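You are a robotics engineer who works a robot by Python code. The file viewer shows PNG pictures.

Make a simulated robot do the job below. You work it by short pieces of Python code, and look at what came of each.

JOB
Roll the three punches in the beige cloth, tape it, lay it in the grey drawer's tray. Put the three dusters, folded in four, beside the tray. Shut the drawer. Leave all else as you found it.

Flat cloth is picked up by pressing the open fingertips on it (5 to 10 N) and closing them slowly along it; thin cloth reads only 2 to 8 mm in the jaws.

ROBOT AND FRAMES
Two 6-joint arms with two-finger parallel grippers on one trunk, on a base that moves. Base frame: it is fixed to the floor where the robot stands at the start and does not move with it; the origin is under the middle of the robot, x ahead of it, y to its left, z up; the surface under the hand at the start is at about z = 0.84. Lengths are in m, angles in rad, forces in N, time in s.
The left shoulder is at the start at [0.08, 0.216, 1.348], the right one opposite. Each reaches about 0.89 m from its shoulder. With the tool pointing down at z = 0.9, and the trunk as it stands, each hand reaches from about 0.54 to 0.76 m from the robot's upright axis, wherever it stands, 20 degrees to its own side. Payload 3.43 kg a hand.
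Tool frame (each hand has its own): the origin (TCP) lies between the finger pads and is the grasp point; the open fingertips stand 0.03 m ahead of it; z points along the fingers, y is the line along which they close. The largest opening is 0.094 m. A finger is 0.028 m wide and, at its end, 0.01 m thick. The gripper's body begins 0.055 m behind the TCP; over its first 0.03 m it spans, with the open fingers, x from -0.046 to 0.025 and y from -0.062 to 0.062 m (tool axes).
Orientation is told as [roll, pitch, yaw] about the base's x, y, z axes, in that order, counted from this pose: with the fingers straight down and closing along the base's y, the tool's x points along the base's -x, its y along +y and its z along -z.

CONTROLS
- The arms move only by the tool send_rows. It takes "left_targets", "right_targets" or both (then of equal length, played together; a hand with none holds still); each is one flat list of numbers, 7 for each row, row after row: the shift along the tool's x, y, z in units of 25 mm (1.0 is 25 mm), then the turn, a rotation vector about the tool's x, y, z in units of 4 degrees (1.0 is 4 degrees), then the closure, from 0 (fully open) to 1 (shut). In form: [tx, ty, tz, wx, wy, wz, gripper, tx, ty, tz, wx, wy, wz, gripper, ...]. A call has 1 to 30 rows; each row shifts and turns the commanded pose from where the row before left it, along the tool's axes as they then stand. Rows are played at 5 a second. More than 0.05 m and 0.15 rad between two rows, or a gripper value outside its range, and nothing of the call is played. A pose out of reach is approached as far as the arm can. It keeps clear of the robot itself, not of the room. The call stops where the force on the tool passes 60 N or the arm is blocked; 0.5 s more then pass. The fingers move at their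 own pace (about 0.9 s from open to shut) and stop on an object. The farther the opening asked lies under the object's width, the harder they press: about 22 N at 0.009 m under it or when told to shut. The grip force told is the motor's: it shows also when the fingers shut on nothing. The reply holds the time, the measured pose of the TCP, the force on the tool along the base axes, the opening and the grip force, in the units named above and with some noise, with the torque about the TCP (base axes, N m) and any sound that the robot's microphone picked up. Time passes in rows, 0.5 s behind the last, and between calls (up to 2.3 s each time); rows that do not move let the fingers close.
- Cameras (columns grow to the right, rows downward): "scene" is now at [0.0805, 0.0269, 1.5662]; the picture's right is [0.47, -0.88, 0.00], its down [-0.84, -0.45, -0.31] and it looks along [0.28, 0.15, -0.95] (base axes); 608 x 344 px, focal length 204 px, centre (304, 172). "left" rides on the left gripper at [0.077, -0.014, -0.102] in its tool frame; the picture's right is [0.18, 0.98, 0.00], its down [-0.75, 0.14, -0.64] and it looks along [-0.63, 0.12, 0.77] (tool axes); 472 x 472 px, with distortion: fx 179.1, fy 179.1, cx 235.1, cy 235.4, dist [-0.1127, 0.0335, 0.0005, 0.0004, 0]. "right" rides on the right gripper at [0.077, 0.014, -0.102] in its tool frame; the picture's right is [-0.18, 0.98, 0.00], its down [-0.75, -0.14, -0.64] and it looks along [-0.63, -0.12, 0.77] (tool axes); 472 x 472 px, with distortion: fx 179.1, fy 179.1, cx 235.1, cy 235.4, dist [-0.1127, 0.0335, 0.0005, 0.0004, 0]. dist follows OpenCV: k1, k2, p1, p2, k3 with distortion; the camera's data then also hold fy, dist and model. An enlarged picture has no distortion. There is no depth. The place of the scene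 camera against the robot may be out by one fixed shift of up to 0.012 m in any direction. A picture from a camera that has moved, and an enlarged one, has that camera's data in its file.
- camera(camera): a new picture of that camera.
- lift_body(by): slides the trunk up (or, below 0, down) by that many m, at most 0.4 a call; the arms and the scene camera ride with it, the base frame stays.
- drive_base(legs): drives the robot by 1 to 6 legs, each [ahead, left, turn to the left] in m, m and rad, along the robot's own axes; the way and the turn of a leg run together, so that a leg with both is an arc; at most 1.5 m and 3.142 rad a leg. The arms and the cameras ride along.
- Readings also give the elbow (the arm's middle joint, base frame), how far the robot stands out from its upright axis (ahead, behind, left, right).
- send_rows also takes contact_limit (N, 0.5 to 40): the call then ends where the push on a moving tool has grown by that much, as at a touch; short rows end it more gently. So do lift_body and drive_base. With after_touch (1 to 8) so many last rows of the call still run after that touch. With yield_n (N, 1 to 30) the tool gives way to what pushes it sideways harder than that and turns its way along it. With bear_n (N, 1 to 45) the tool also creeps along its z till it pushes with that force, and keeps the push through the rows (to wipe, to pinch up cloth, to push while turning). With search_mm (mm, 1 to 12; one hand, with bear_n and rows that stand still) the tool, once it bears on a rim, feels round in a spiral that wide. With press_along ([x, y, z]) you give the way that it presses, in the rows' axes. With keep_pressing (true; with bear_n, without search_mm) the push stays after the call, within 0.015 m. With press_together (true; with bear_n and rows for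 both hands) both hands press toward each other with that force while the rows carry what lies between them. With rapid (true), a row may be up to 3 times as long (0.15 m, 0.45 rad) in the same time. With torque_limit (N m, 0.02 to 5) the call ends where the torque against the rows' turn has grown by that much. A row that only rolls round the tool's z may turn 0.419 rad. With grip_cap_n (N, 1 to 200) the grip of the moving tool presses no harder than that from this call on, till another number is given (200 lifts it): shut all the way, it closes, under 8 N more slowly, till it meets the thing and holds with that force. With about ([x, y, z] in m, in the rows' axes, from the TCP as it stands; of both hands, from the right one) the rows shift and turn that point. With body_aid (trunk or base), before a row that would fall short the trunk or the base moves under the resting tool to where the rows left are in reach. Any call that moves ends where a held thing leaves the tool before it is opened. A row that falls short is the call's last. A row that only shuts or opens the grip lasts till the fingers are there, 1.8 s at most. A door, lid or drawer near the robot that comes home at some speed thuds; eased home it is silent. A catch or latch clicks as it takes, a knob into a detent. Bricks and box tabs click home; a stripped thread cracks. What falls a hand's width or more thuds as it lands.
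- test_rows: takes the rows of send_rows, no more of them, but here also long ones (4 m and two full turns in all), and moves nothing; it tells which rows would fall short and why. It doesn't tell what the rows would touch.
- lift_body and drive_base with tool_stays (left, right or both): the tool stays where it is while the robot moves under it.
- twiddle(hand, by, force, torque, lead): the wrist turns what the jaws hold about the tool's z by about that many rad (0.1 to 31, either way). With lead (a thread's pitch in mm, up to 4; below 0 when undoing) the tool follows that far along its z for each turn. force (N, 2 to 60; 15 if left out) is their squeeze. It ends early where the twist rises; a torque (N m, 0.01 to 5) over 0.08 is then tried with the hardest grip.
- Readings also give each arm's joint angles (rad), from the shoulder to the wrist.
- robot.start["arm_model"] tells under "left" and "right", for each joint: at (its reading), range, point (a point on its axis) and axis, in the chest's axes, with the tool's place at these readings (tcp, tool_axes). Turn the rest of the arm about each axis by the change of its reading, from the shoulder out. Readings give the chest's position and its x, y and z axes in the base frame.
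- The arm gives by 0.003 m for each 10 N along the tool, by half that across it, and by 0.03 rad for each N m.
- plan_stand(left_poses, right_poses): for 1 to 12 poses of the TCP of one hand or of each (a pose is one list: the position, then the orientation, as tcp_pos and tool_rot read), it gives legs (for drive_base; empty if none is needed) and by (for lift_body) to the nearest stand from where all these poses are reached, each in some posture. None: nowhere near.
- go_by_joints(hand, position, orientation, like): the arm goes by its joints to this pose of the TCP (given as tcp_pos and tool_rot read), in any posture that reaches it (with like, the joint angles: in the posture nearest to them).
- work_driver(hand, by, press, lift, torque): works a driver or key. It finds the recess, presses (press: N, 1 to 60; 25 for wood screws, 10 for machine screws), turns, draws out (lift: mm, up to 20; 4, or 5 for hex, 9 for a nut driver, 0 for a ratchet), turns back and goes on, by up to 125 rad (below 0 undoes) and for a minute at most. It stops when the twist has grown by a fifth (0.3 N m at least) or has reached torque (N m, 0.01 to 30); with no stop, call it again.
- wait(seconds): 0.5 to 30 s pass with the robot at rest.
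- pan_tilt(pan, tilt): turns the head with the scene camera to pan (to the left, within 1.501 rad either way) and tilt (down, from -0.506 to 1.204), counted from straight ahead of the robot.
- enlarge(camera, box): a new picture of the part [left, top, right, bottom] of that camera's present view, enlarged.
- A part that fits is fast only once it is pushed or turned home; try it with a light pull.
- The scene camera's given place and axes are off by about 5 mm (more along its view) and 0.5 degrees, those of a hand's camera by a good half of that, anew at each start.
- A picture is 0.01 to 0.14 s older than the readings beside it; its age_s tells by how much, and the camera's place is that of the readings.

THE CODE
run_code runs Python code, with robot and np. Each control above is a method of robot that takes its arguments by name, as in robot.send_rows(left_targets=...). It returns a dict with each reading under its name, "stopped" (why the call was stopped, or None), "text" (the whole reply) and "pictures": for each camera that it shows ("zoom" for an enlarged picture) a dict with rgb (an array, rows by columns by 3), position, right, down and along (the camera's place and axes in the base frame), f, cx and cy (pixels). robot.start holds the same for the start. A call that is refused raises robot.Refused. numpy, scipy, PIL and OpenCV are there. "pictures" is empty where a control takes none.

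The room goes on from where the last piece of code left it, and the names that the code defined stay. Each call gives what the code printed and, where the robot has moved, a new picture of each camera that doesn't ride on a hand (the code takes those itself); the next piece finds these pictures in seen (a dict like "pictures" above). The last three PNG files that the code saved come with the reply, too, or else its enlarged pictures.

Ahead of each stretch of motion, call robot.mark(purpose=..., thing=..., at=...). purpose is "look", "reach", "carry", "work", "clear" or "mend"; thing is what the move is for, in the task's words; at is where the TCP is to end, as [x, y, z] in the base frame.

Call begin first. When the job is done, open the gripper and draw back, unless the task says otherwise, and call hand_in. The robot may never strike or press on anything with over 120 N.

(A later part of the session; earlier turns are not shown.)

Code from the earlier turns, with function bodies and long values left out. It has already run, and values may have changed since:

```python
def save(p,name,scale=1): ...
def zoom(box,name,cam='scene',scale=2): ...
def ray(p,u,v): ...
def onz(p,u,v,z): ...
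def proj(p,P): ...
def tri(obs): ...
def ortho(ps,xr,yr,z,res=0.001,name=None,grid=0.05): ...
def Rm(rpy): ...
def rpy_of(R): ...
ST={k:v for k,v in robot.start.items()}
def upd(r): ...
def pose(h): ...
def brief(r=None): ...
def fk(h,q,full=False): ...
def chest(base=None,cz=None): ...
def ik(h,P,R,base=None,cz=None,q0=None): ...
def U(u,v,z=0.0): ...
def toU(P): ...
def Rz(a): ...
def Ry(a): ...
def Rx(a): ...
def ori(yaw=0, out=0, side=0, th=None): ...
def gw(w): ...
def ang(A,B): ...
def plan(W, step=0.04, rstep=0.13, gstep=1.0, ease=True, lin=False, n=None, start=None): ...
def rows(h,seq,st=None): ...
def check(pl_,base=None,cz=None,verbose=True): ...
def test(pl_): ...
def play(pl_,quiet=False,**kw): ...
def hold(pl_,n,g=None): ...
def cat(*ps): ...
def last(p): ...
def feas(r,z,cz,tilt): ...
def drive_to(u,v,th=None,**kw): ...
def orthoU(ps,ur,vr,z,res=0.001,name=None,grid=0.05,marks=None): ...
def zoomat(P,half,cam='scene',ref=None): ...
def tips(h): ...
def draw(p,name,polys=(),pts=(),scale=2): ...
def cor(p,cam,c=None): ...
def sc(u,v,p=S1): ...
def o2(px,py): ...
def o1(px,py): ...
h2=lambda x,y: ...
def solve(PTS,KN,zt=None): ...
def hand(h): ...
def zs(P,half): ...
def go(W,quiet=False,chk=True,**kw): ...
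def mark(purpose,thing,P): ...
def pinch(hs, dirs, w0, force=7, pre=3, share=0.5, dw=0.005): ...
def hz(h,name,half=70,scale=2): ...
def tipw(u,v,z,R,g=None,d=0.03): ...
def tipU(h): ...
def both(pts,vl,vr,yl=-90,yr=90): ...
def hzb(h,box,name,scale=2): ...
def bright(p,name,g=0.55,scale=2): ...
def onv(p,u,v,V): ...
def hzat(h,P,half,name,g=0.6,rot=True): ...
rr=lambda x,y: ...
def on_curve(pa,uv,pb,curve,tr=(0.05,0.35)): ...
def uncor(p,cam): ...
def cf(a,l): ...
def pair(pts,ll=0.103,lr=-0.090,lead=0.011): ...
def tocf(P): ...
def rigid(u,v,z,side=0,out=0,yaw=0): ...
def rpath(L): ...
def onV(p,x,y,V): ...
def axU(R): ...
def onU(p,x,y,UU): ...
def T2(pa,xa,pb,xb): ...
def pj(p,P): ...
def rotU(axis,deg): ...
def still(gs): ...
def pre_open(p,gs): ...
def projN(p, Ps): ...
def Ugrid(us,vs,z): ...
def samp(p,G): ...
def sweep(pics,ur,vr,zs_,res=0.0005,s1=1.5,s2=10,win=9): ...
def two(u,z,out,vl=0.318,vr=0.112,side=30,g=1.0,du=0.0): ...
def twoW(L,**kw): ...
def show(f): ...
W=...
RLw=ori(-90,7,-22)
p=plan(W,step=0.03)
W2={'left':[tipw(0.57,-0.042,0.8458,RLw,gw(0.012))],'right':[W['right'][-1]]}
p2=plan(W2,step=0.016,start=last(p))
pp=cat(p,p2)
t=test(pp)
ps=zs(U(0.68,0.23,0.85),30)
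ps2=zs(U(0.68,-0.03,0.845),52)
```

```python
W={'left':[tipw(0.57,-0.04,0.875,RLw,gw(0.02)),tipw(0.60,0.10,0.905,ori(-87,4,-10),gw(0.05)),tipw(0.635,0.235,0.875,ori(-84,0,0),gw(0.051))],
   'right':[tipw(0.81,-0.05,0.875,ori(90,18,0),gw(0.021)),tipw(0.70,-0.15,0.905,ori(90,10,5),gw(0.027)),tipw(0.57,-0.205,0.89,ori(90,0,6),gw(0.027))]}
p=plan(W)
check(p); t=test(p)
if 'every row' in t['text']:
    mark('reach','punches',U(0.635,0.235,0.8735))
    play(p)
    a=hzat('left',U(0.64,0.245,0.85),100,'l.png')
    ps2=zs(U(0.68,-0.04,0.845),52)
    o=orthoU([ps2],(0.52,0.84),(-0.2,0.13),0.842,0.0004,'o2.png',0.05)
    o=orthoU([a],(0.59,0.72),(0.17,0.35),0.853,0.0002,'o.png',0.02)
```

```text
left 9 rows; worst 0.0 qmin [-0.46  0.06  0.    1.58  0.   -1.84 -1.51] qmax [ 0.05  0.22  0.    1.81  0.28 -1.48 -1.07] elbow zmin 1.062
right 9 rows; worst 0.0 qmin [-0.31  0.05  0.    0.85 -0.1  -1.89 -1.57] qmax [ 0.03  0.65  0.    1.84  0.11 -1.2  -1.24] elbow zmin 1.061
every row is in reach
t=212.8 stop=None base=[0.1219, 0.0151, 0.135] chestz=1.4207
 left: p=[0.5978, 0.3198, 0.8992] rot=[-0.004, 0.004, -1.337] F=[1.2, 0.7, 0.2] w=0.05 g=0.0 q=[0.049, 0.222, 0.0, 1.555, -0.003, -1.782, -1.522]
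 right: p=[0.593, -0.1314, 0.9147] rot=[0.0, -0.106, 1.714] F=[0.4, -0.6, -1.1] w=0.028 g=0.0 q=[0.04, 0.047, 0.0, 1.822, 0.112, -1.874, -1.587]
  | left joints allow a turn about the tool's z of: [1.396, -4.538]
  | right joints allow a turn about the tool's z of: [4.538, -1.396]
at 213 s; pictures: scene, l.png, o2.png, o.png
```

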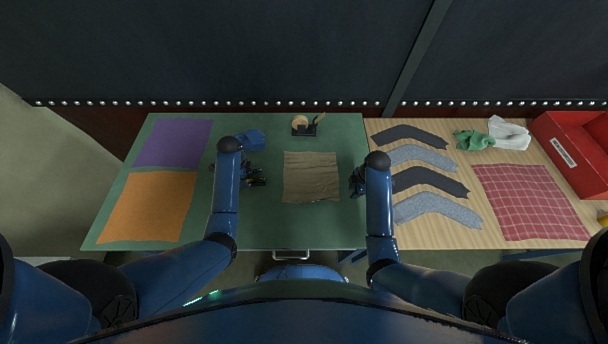

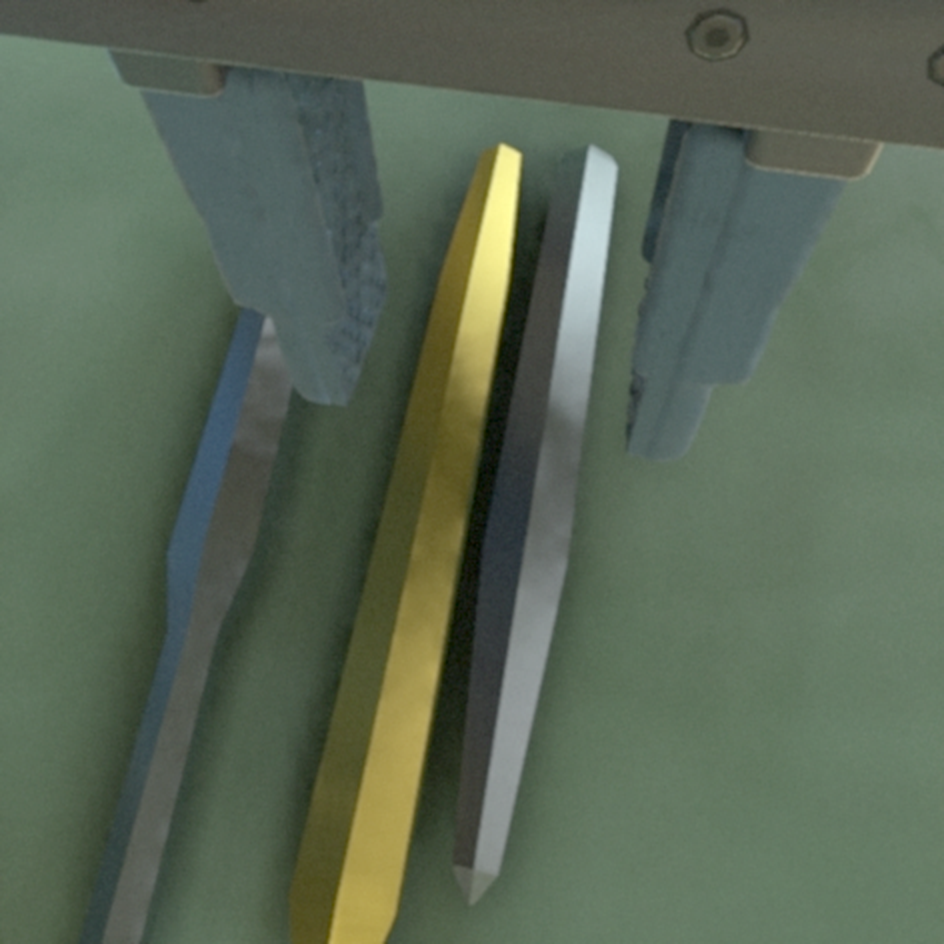

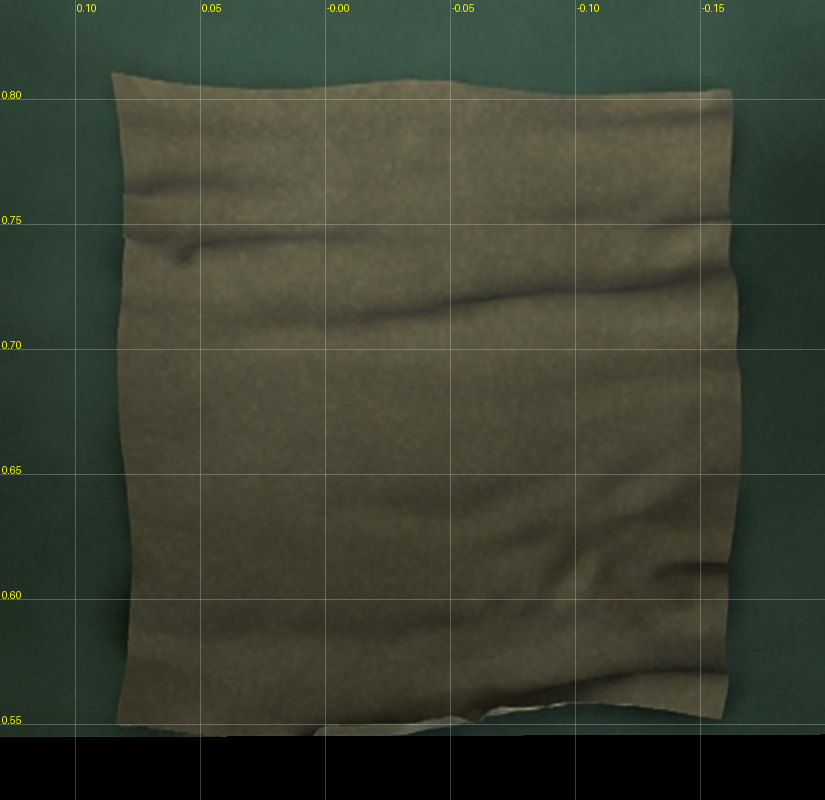

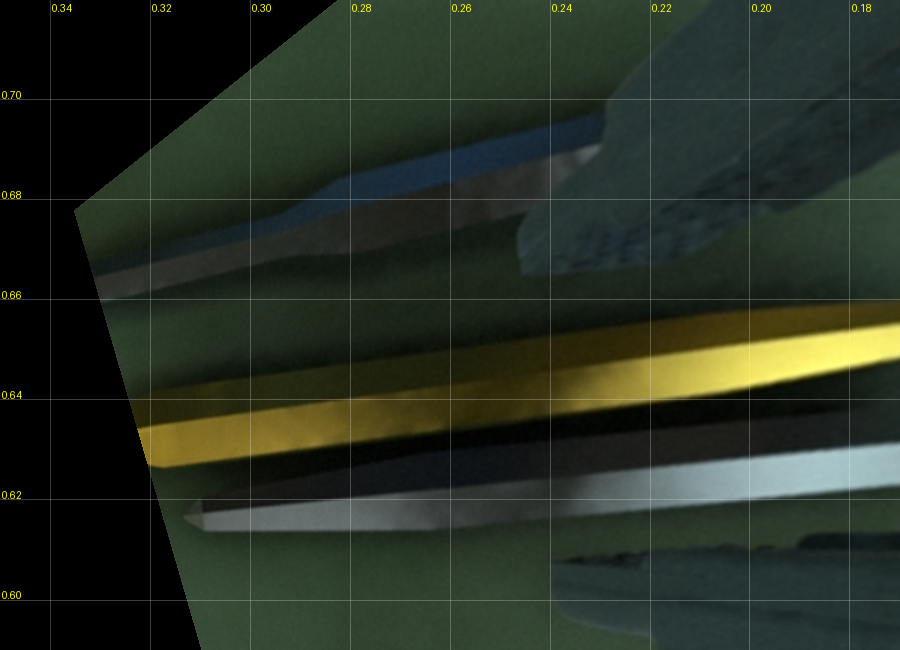

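```python
R=ori(-84,0,0)
p=plan({'left':[tipw(0.635,0.236,0.844,R,gw(0.048))]},step=0.016)
p=hold(p,1,{'left':1.0})
p=cat(p,plan({'left':[tipw(0.635,0.23,0.872,R,1.0)]},step=0.014,start=last(p)))
play(p)
a=hzat('left',U(0.635,0.25,0.875),120,'l.png')
```

```text
t=219.8 stop=None base=[0.1219, 0.015, 0.135] chestz=1.4207
 left: p=[0.5988, 0.3134, 0.8998] rot=[-0.007, -0.005, -1.328] F=[0.3, 0.2, -6.6] w=0.032 g=22.1 q=[0.038, 0.223, 0.0, 1.557, 0.005, -1.785, -1.499]
 right: p=[0.5934, -0.131, 0.9147] rot=[0.002, -0.106, 1.714] F=[-0.8, -1.0, -1.2] w=0.028 g=0.1 q=[0.04, 0.047, 0.0, 1.822, 0.112, -1.874, -1.587]
  | left joints allow a turn about the tool's z of: [1.396, -4.363]
at 220 s; pictures: scene, l.png
```

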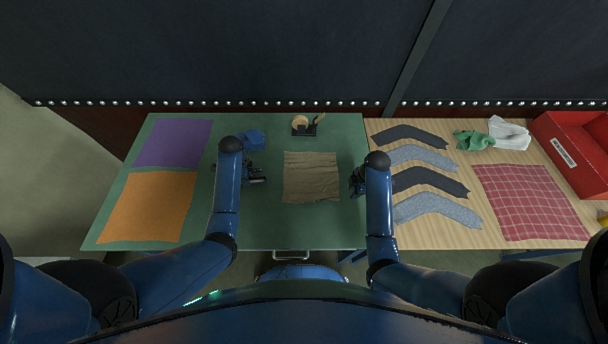

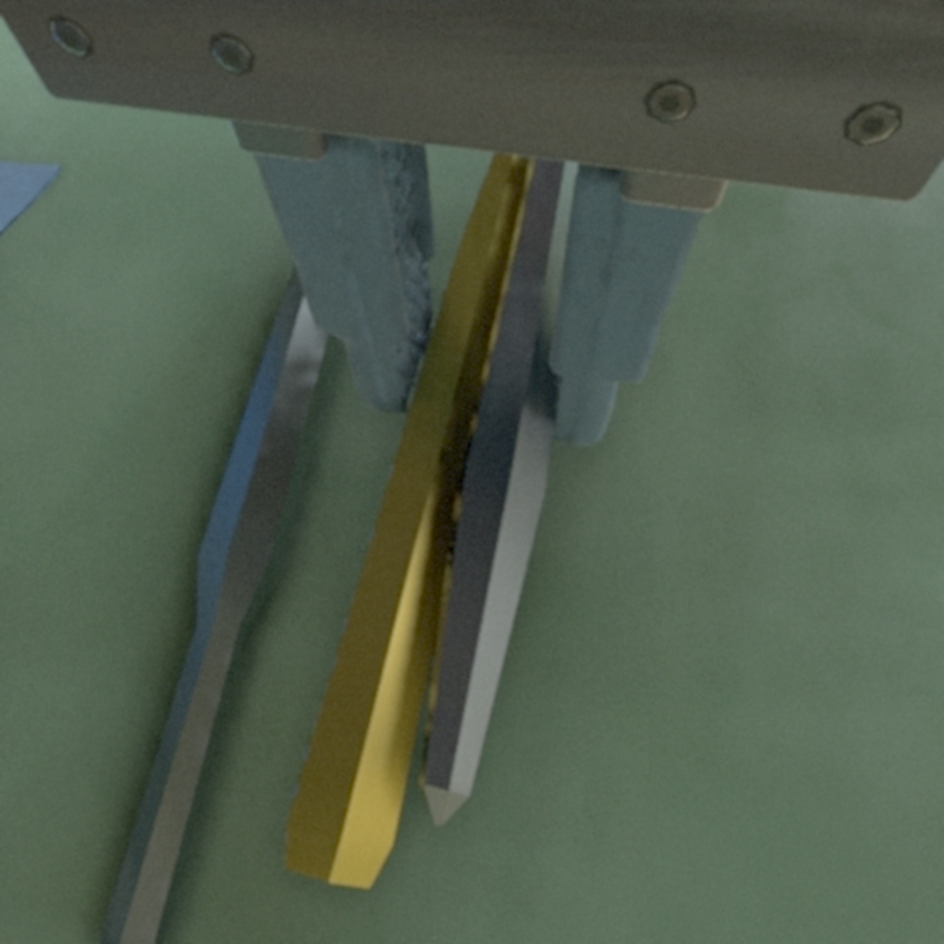

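```python
R=ori(-90,0,0)
W={'left':[tipw(0.625,0.10,0.876,ori(-87,0,0),1.0),tipw(0.616,-0.035,0.868,R,1.0),tipw(0.616,-0.044,0.8458,R,1.0)]}
p=plan(W,step=0.035)
p=hold(p,1,{'left':gw(0.041)})
check(p); t=test(p)
if 'every row' in t['text']:
    mark('carry','two punches',W['left'][-1][0])
    play(p)
    a=hzat('left',U(0.616,-0.02,0.85),120,'l.png')
    b=hzat('right',U(0.616,-0.10,0.85),70,'r.png')
```

```text
left 11 rows; worst 0.0 qmin [-0.56  0.21  0.    1.26  0.   -1.8  -1.47] qmax [-0.    0.38  0.    1.58  0.01 -1.63 -1.01] elbow zmin 1.075
every row is in reach
t=224.9 stop=None base=[0.1219, 0.015, 0.135] chestz=1.4208
 left: p=[0.6156, 0.0394, 0.8766] rot=[0.009, 0.005, -1.435] F=[1.7, 0.7, -0.5] w=0.0408 g=0.6 q=[-0.562, 0.374, 0.0, 1.265, -0.009, -1.634, -1.007]
 right: p=[0.5932, -0.1313, 0.9145] rot=[0.0, -0.106, 1.714] F=[-1.2, -2.0, -1.4] w=0.028 g=0.1 q=[0.04, 0.047, 0.0, 1.822, 0.112, -1.873, -1.587]
  | left joints allow a turn about the tool's z of: [1.92, -4.014]
at 225 s; pictures: scene, l.png, r.png
```

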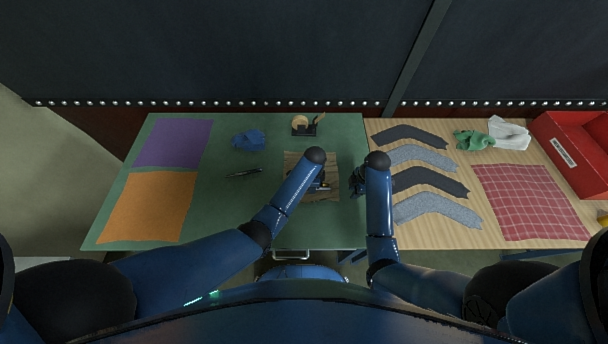

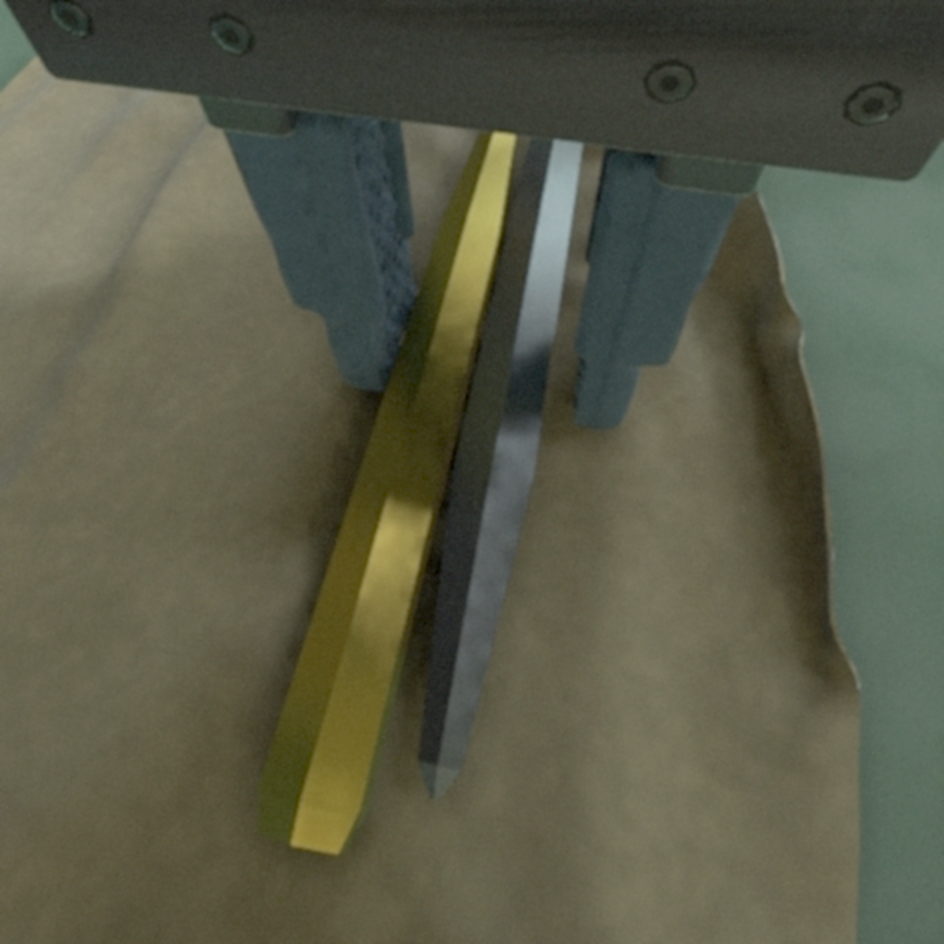

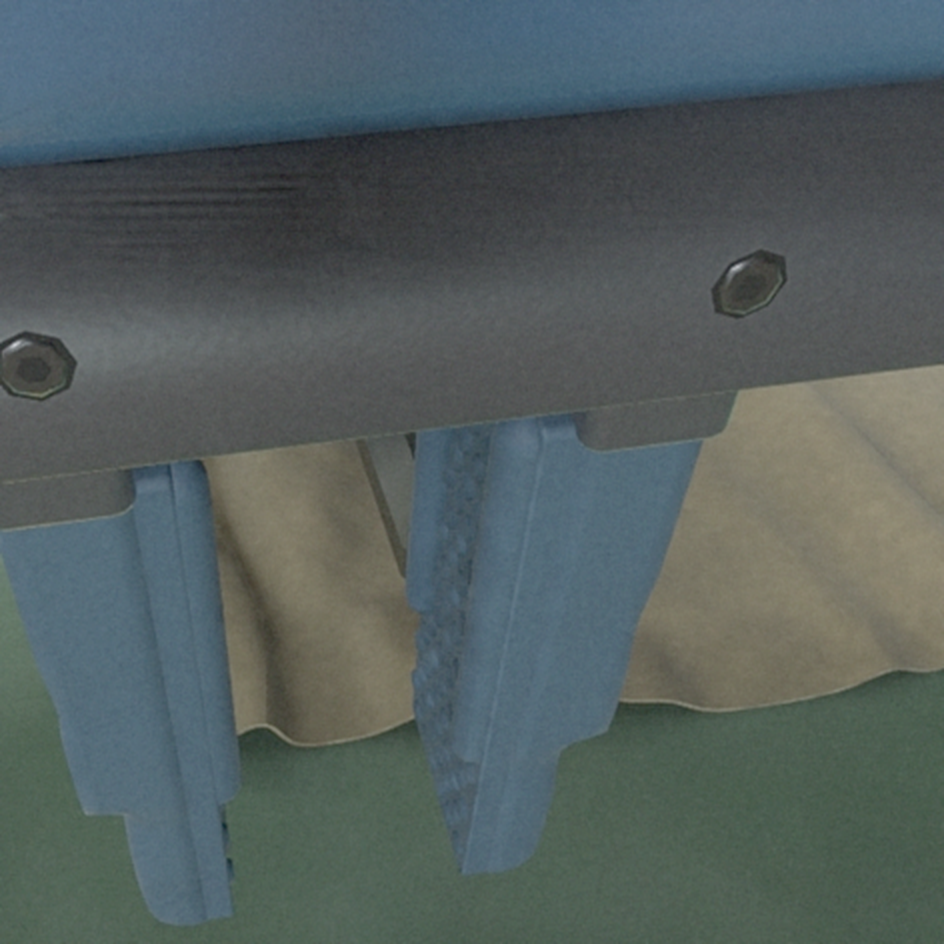

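```python
R3=ori(-76,0,0)
W={'left':[tipw(0.616,-0.042,0.872,R,gw(0.041)),tipw(0.65,0.10,0.885,ori(-83,0,0),gw(0.036)),tipw(0.687,0.238,0.872,R3,gw(0.034)),tipw(0.687,0.24,0.8445,R3,gw(0.034))]}
p=plan(W,step=0.04)
p=hold(p,1,{'left':1.0})
W2={'left':[tipw(0.684,0.23,0.875,R3,1.0),tipw(0.645,0.09,0.89,ori(-84,0,0),1.0),tipw(0.617,-0.05,0.882,R,1.0)]}
p2=plan(W2,step=0.035,start=last(p))
check(cat(p,p2)); t=test(p)
if 'every row' in t['text']:
    mark('reach','third punch',W['left'][-1][0])
    play(p)
    if 0.012<ST['left_width']<0.021:
        mark('carry','third punch',U(0.617,-0.055,0.89))
        play(plan(W2,step=0.035))
    a=hzat('left',U(0.616,-0.02,0.86),120,'l.png')
    ps=zs(U(0.62,-0.06,0.85),36); save(ps,'s.png',1.5)
```

```text
left 22 rows; worst 0.0 qmin [-0.57  0.3   0.    1.26 -0.   -1.81 -1.38] qmax [ 0.05  0.39  0.    1.51  0.   -1.63 -1.  ] elbow zmin 1.086
every row is in reach
t=228.3 stop=None base=[0.1219, 0.0151, 0.135] chestz=1.4207
 left: p=[0.6487, 0.3298, 0.8735] rot=[-0.005, 0.0, -1.196] F=[0.4, 1.0, -0.8] w=0.0172 g=22.3 q=[0.052, 0.375, 0.0, 1.255, 0.002, -1.634, -1.381]
 right: p=[0.5932, -0.1311, 0.9147] rot=[0.0, -0.106, 1.714] F=[-1.3, -2.1, -1.8] w=0.028 g=0.0 q=[0.04, 0.047, 0.0, 1.822, 0.112, -1.873, -1.587]
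  | left joints allow a turn about the tool's z of: [1.571, -4.363]
t=231.1 stop=None base=[0.1219, 0.0151, 0.135] chestz=1.4207
 left: p=[0.619, 0.033, 0.912] rot=[0.0, 0.003, -1.429] F=[-1.0, 1.5, -3.2] w=0.0172 g=22.0 q=[-0.569, 0.396, 0.0, 1.344, -0.003, -1.74, -0.995]
 right: p=[0.5932, -0.131, 0.9146] rot=[0.0, -0.106, 1.714] F=[-1.6, -2.1, -1.8] w=0.028 g=0.2 q=[0.04, 0.047, 0.0, 1.822, 0.112, -1.873, -1.587]
  | left joints allow a turn about the tool's z of: [1.92, -4.014]
at 231 s; pictures: scene, l.png, s.png
```

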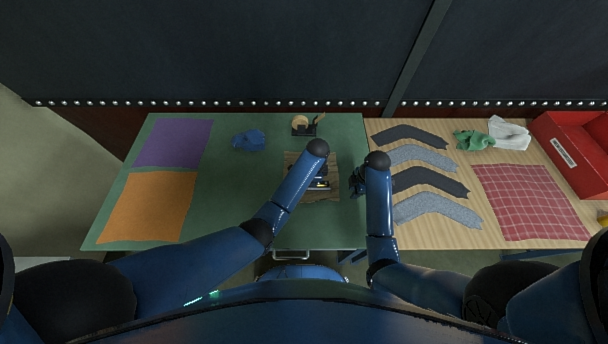

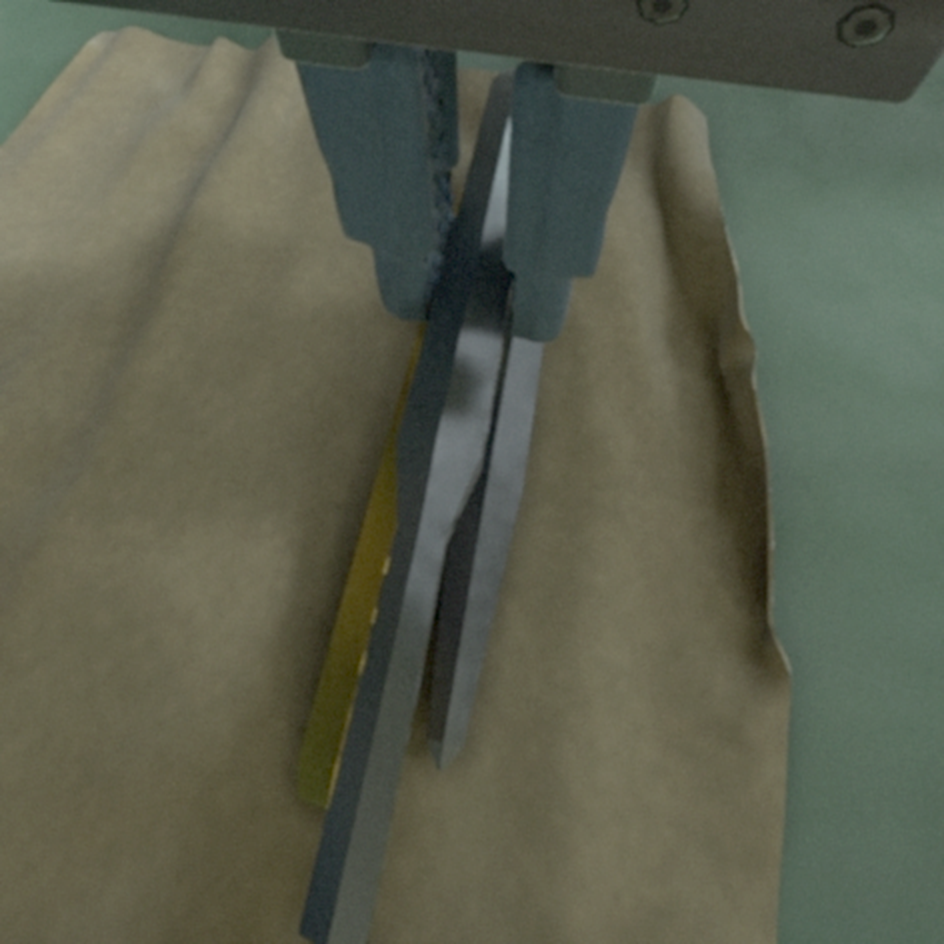

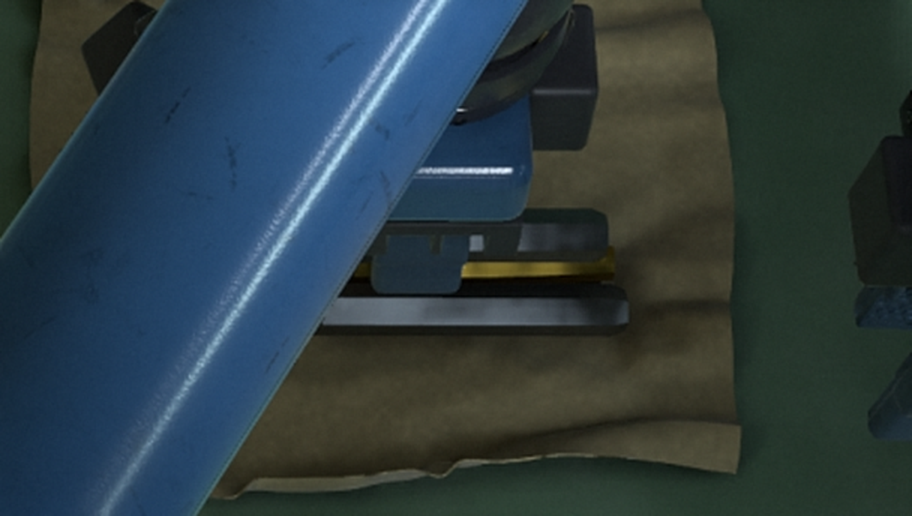

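```python
for x,y in [(600,312),(400,311),(600,268),(480,270),(628,310),(615,268)]:
    print(toU(onz(ps,x/1.5,y/1.5,0.8575)))
print('held head',toU(onz(ps,608/1.5,240/1.5,0.893)))
print(toU(onz(a,*rr(443,765),0.849)),toU(onz(a,*rr(298,780),0.849)),toU(onz(a,*rr(522,490),0.853)),toU(onz(a,*rr(543,345),0.853)),toU(onz(a,*rr(418,330),0.85)))
print(toU(onz(a,*rr(328,940),0.89)),toU(onz(a,*rr(452,380),0.895)),tipU('left'))
```

```text
[ 0.603 -0.115  0.858]
[ 0.603 -0.047  0.858]
[ 0.62  -0.116  0.858]
[ 0.619 -0.075  0.858]
[ 0.604 -0.124  0.858]
[ 0.62  -0.121  0.858]
held head [ 0.612 -0.114  0.893]
[0.608 0.034 0.849] [0.634 0.042 0.849] [ 0.601 -0.014  0.853] [ 0.601 -0.05   0.853] [ 0.635 -0.049  0.85 ]
[0.617 0.05  0.89 ] [ 0.617 -0.019  0.895] [ 0.618 -0.051  0.882]
at 231 s; pictures: none, as the robot has not moved
```

```python
p=plan({'left':[tipw(0.618,-0.056,0.8605,R,1.0)]},step=0.011)
p=hold(p,1,{'left':gw(0.027)})
play(p)
a=hzat('left',U(0.616,-0.02,0.86),120,'l.png')
ps=zs(U(0.62,-0.06,0.85),36); save(ps,'s.png',1.5)
```

```text
t=232.5 stop=None base=[0.1219, 0.0151, 0.135] chestz=1.4208
 left: p=[0.6201, 0.0282, 0.8907] rot=[-0.002, -0.005, -1.438] F=[0.4, 0.9, -0.1] w=0.0272 g=0.2 q=[-0.574, 0.403, 0.0, 1.265, 0.005, -1.667, -0.998]
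 right: p=[0.5931, -0.1312, 0.9147] rot=[0.0, -0.106, 1.714] F=[-1.6, -2.2, -1.8] w=0.028 g=0.1 q=[0.04, 0.047, 0.0, 1.822, 0.112, -1.873, -1.587]
  | left joints allow a turn about the tool's z of: [1.92, -4.014]
at 233 s; pictures: scene, l.png, s.png
```

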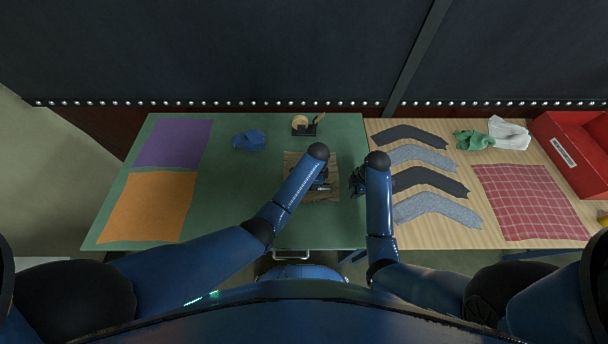

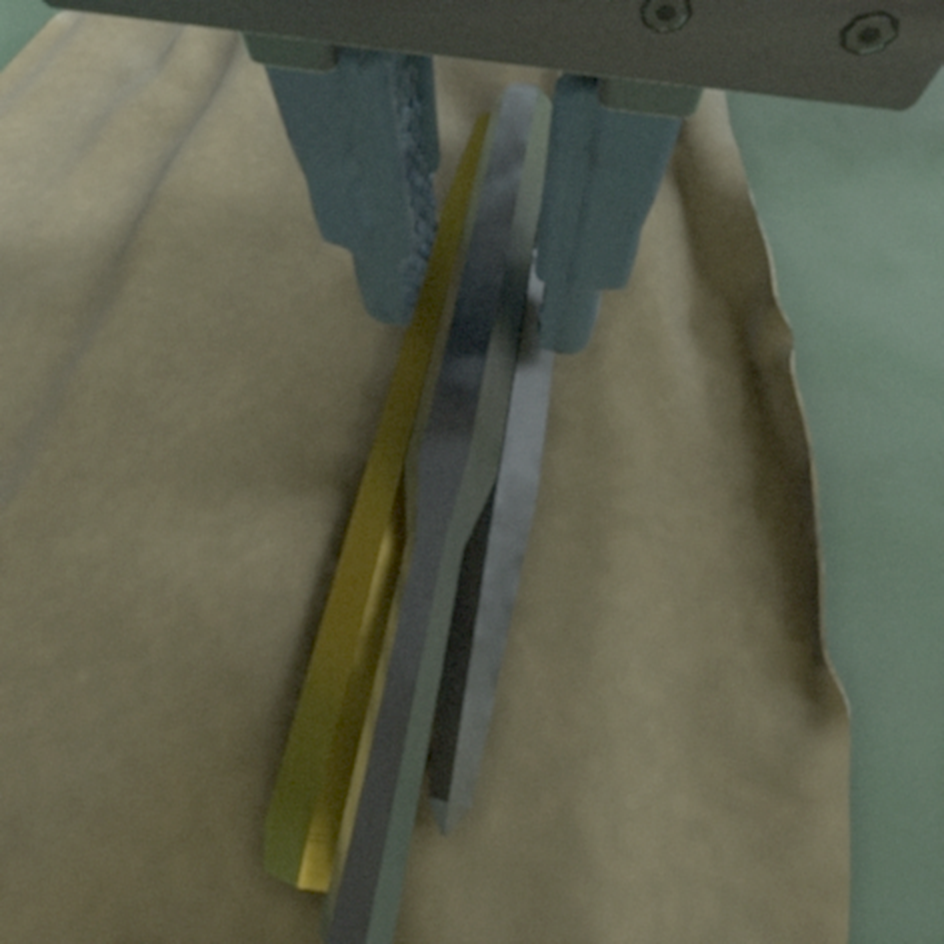

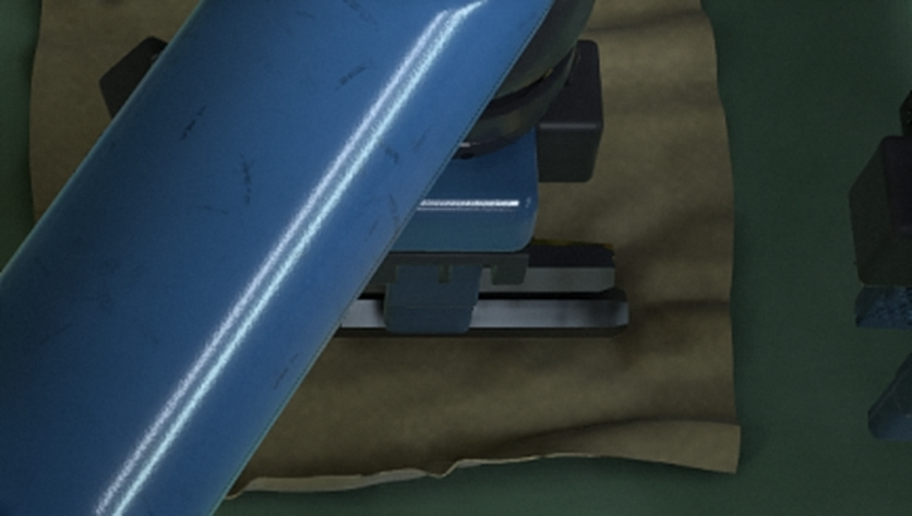

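```python
RL=ori(-90,0,0); RR=ori(90,0,0)
W={'left':[tipw(0.618,-0.052,0.886,R,gw(0.027)),tipw(0.58,0.0,0.888,RL,gw(0.025)),tipw(0.551,0.028,0.864,RL,gw(0.025))],
   'right':[tipw(0.57,-0.19,0.888,ori(90,0,5),gw(0.026)),tipw(0.565,-0.145,0.884,ori(90,0,2),gw(0.025)),tipw(0.56,-0.107,0.864,RR,gw(0.025))]}
p=plan(W,step=0.03)
check(p); t=test(p)
if 'every row' in t['text']:
    mark('reach','near edge of the beige cloth',U(0.551,0.028,0.872))
    play(p)
    a=hzat('left',U(0.575,0.035,0.845),90,'l.png')
    b=hzat('right',U(0.58,-0.115,0.845),90,'r.png')
    o=orthoU([a,b],(0.52,0.66),(-0.18,0.10),0.843,0.0003,'o.png',0.02)
```

```text
left 6 rows; worst 0.0 qmin [-0.57  0.11  0.    1.33  0.   -1.84 -1.08] qmax [-0.49  0.4   0.    1.68  0.   -1.73 -1.  ] elbow zmin 1.065
right 6 rows; worst 0.0 qmin [-0.3   0.04  0.    1.75  0.   -1.88 -1.55] qmax [ 0.01  0.05  0.    1.83  0.1  -1.81 -1.27] elbow zmin 1.061
every row is in reach
t=234.8 stop=None base=[0.1219, 0.0151, 0.135] chestz=1.4207
 left: p=[0.5427, 0.1016, 0.8944] rot=[0.002, 0.0, -1.438] F=[-0.4, -0.5, -0.7] w=0.0244 g=0.0 q=[-0.492, 0.113, 0.0, 1.681, 0.0, -1.794, -1.082]
 right: p=[0.5695, -0.0306, 0.8938] rot=[0.002, -0.002, 1.705] F=[-1.1, -2.6, -0.5] w=0.0248 g=0.1 q=[-0.297, 0.056, 0.0, 1.749, 0.002, -1.806, -1.274]
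  | left joints allow a turn about the tool's z of: [1.92, -4.014]
  | right joints allow a turn about the tool's z of: [4.189, -1.745]
at 235 s; pictures: scene, l.png, r.png, o.png
```

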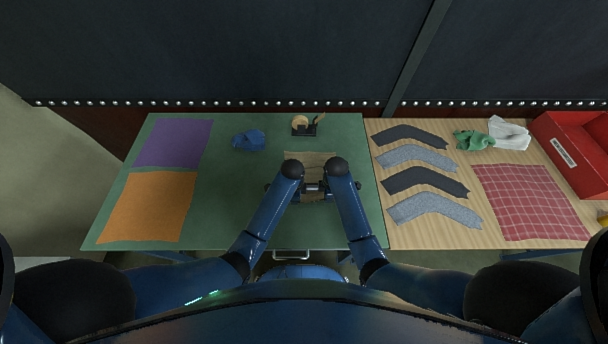

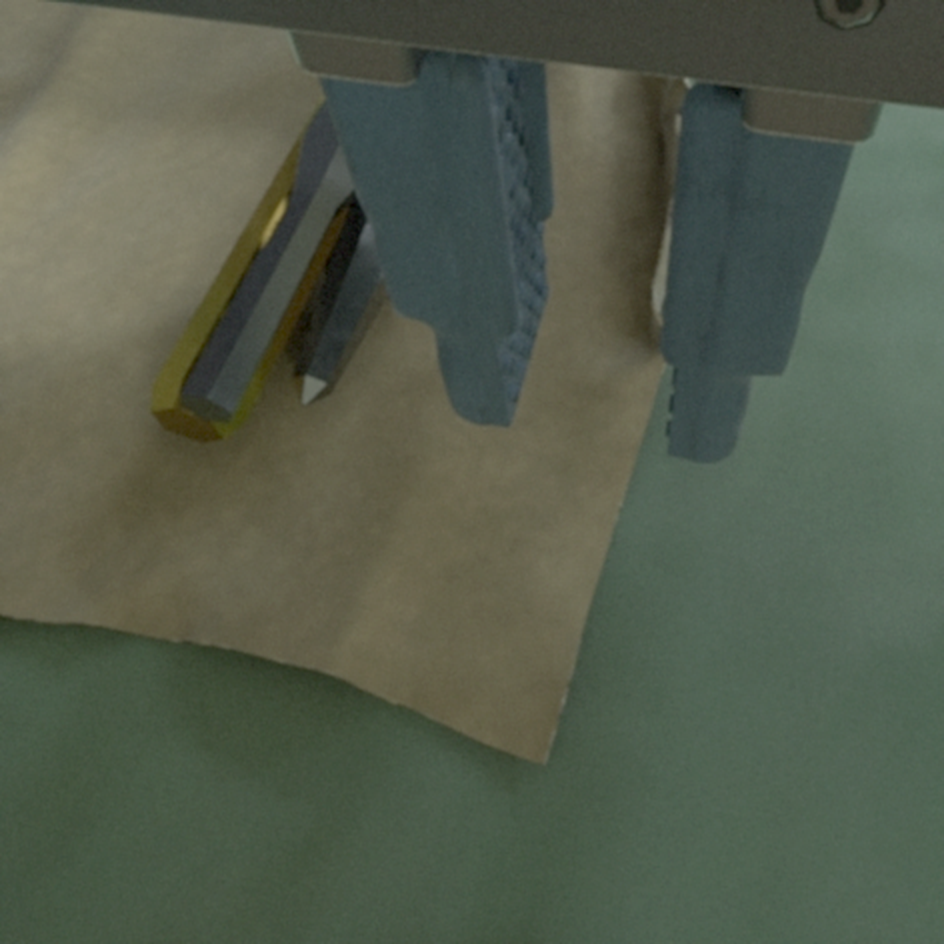

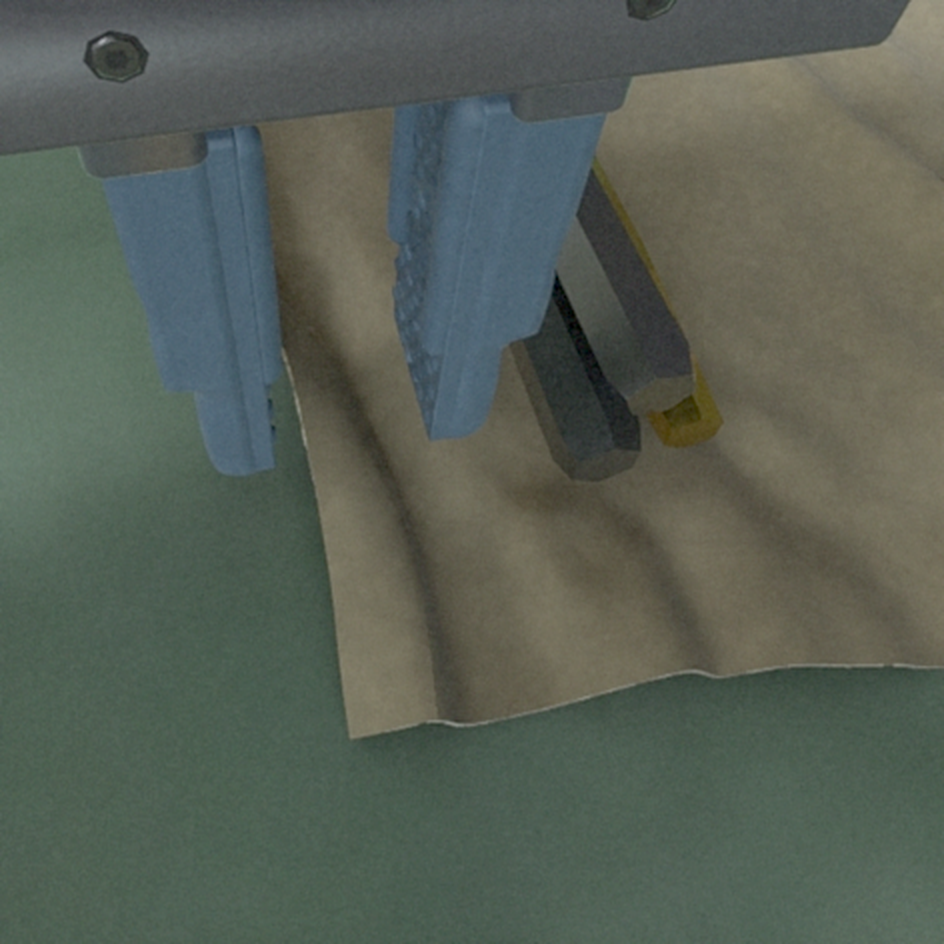

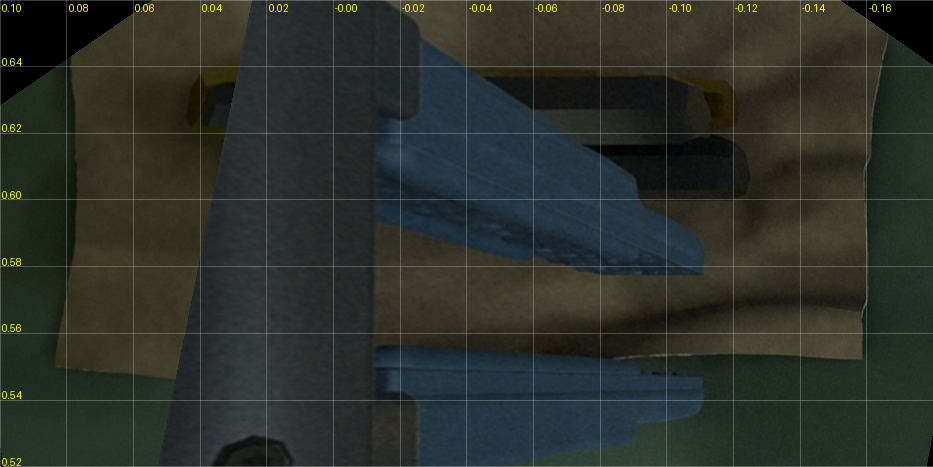

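```python
eu=U(1,0,0)-U(0,0,0); ev=U(0,1,0)-U(0,0,0); ez=np.array([0,0,1.])
W={'left':[tipw(0.547,0.028,0.843,RL,gw(0.025))],'right':[tipw(0.556,-0.107,0.843,RR,gw(0.025))]}
play(plan(W,step=0.012),True)
mark('work','near edge of the beige cloth',U(0.612,0.028,0.905))
pinch(['left','right'],[eu,eu],0.025,force=6,pre=2)
print(tipU('left'),tipU('right'))
a=hzat('left',U(0.575,0.04,0.848),70,'l.png')
b=hzat('right',U(0.58,-0.12,0.848),70,'r.png')
```

```text
t=238.0 stop=None base=[0.1219, 0.0151, 0.135] chestz=1.4207
 left: p=[0.5488, 0.1024, 0.8713] rot=[0.0, 0.0, -1.438] F=[-1.0, 0.4, 3.5] w=0.002 g=22.0 q=[-0.483, 0.127, 0.0, 1.592, 0.0, -1.719, -1.089]
 right: p=[0.5763, -0.0294, 0.871] rot=[0.0, 0.003, 1.703] F=[-2.2, -0.1, 5.9] w=0.002 g=21.3 q=[-0.295, 0.072, 0.0, 1.658, -0.003, -1.733, -1.276]
  | left joints allow a turn about the tool's z of: [1.92, -4.014]
  | right joints allow a turn about the tool's z of: [4.189, -1.745]
[0.558 0.028 0.841] [ 0.567 -0.107  0.841]
at 238 s; pictures: scene, l.png, r.png
```

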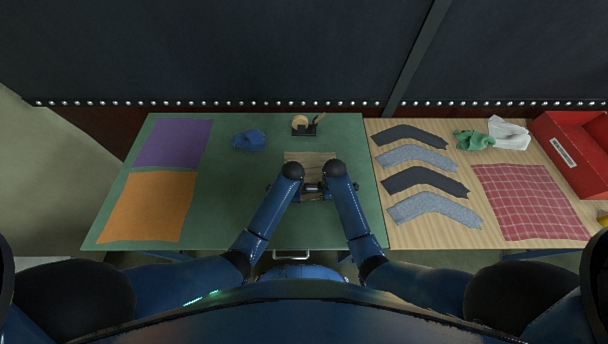

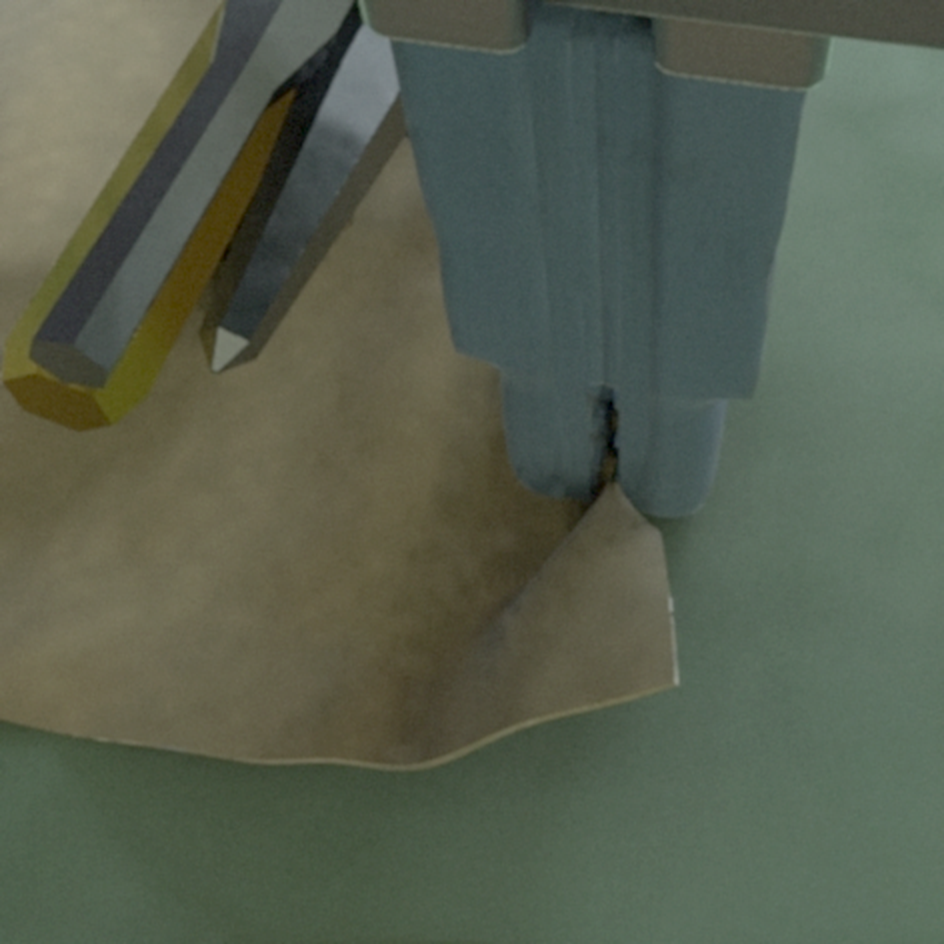

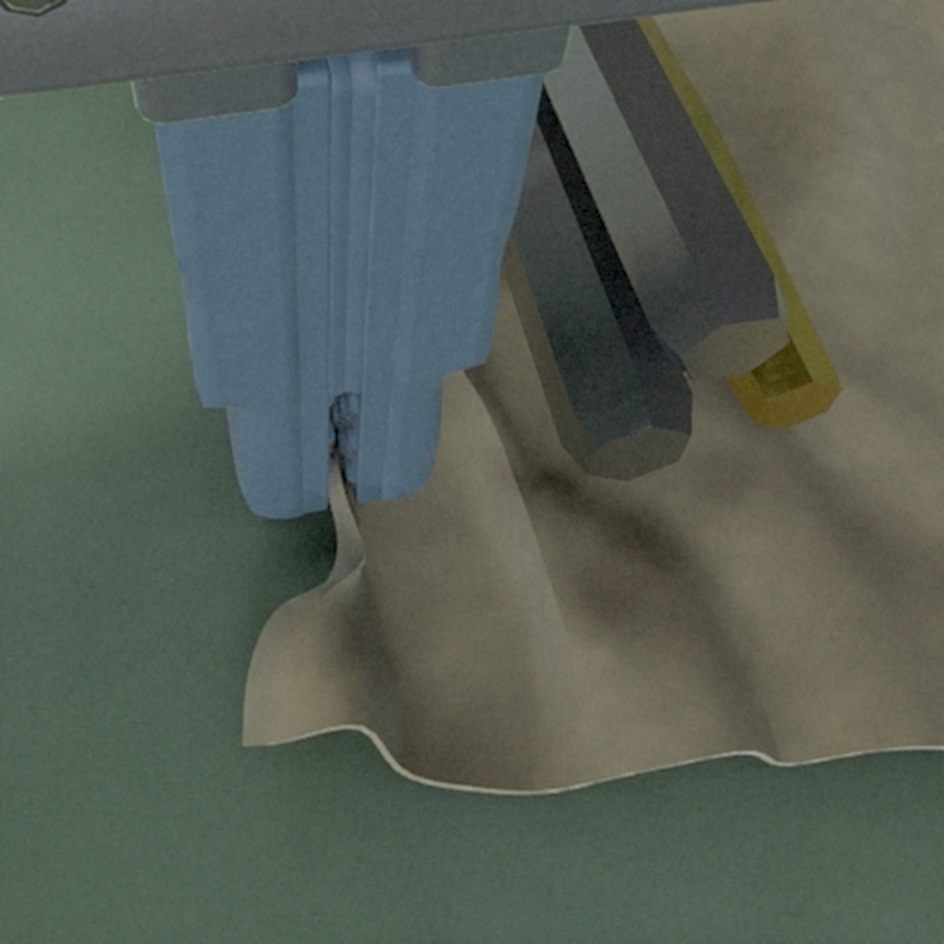

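```python
RLi=ori(-90,-5,0); RRi=ori(90,-5,0)
W={'left':[tipw(0.565,0.028,0.865,RL,1.0),tipw(0.592,0.028,0.883,ori(-90,-2,0),1.0),tipw(0.627,0.028,0.8745,RLi,1.0)],
   'right':[tipw(0.573,-0.107,0.864,RR,1.0),tipw(0.595,-0.107,0.881,ori(90,-2,0),1.0),tipw(0.624,-0.107,0.877,RRi,1.0)]}
p=plan(W,step=0.016)
p=hold(p,1,{'left':gw(0.014),'right':gw(0.014)})
W2={'left':[tipw(0.648,0.028,0.872,RLi,gw(0.016)),tipw(0.66,0.028,0.89,RL,gw(0.022))],
    'right':[tipw(0.646,-0.107,0.876,RRi,gw(0.016)),tipw(0.66,-0.107,0.892,RR,gw(0.022))]}
p2=plan(W2,step=0.014,start=last(p))
pp=cat(p,p2); check(pp); t=test(pp)
if 'every row' in t['text']:
    play(pp)
    a=hzat('left',U(0.625,0.045,0.855),90,'l.png')
    b=hzat('right',U(0.625,-0.125,0.855),90,'r.png')
    ps=zs(U(0.62,-0.04,0.85),40); save(ps,'s.png',1.5)
```

```text
left 13 rows; worst 0.0 qmin [-0.48  0.13  0.    1.28  0.   -1.84 -1.19] qmax [-0.38  0.42  0.    1.64  0.03 -1.75 -1.09] elbow zmin 1.066
right 13 rows; worst 0.0 qmin [-0.29  0.07  0.    1.41 -0.   -1.87 -1.33] qmax [-0.23  0.34  0.    1.71  0.02 -1.76 -1.28] elbow zmin 1.062
every row is in reach
t=241.4 stop=None base=[0.1219, 0.015, 0.135] chestz=1.4207
 left: p=[0.6508, 0.1172, 0.9167] rot=[0.002, -0.002, -1.433] F=[-0.3, 1.2, -1.6] w=0.0216 g=0.2 q=[-0.386, 0.398, 0.0, 1.354, 0.0, -1.749, -1.182]
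 right: p=[0.6692, -0.0175, 0.9193] rot=[0.003, 0.002, 1.705] F=[-1.8, -1.7, -2.3] w=0.022 g=0.0 q=[-0.236, 0.335, 0.0, 1.459, -0.002, -1.798, -1.335]
  | left joints allow a turn about the tool's z of: [1.745, -4.189]
  | right joints allow a turn about the tool's z of: [4.189, -1.571]
at 241 s; pictures: scene, l.png, r.png, s.png
```

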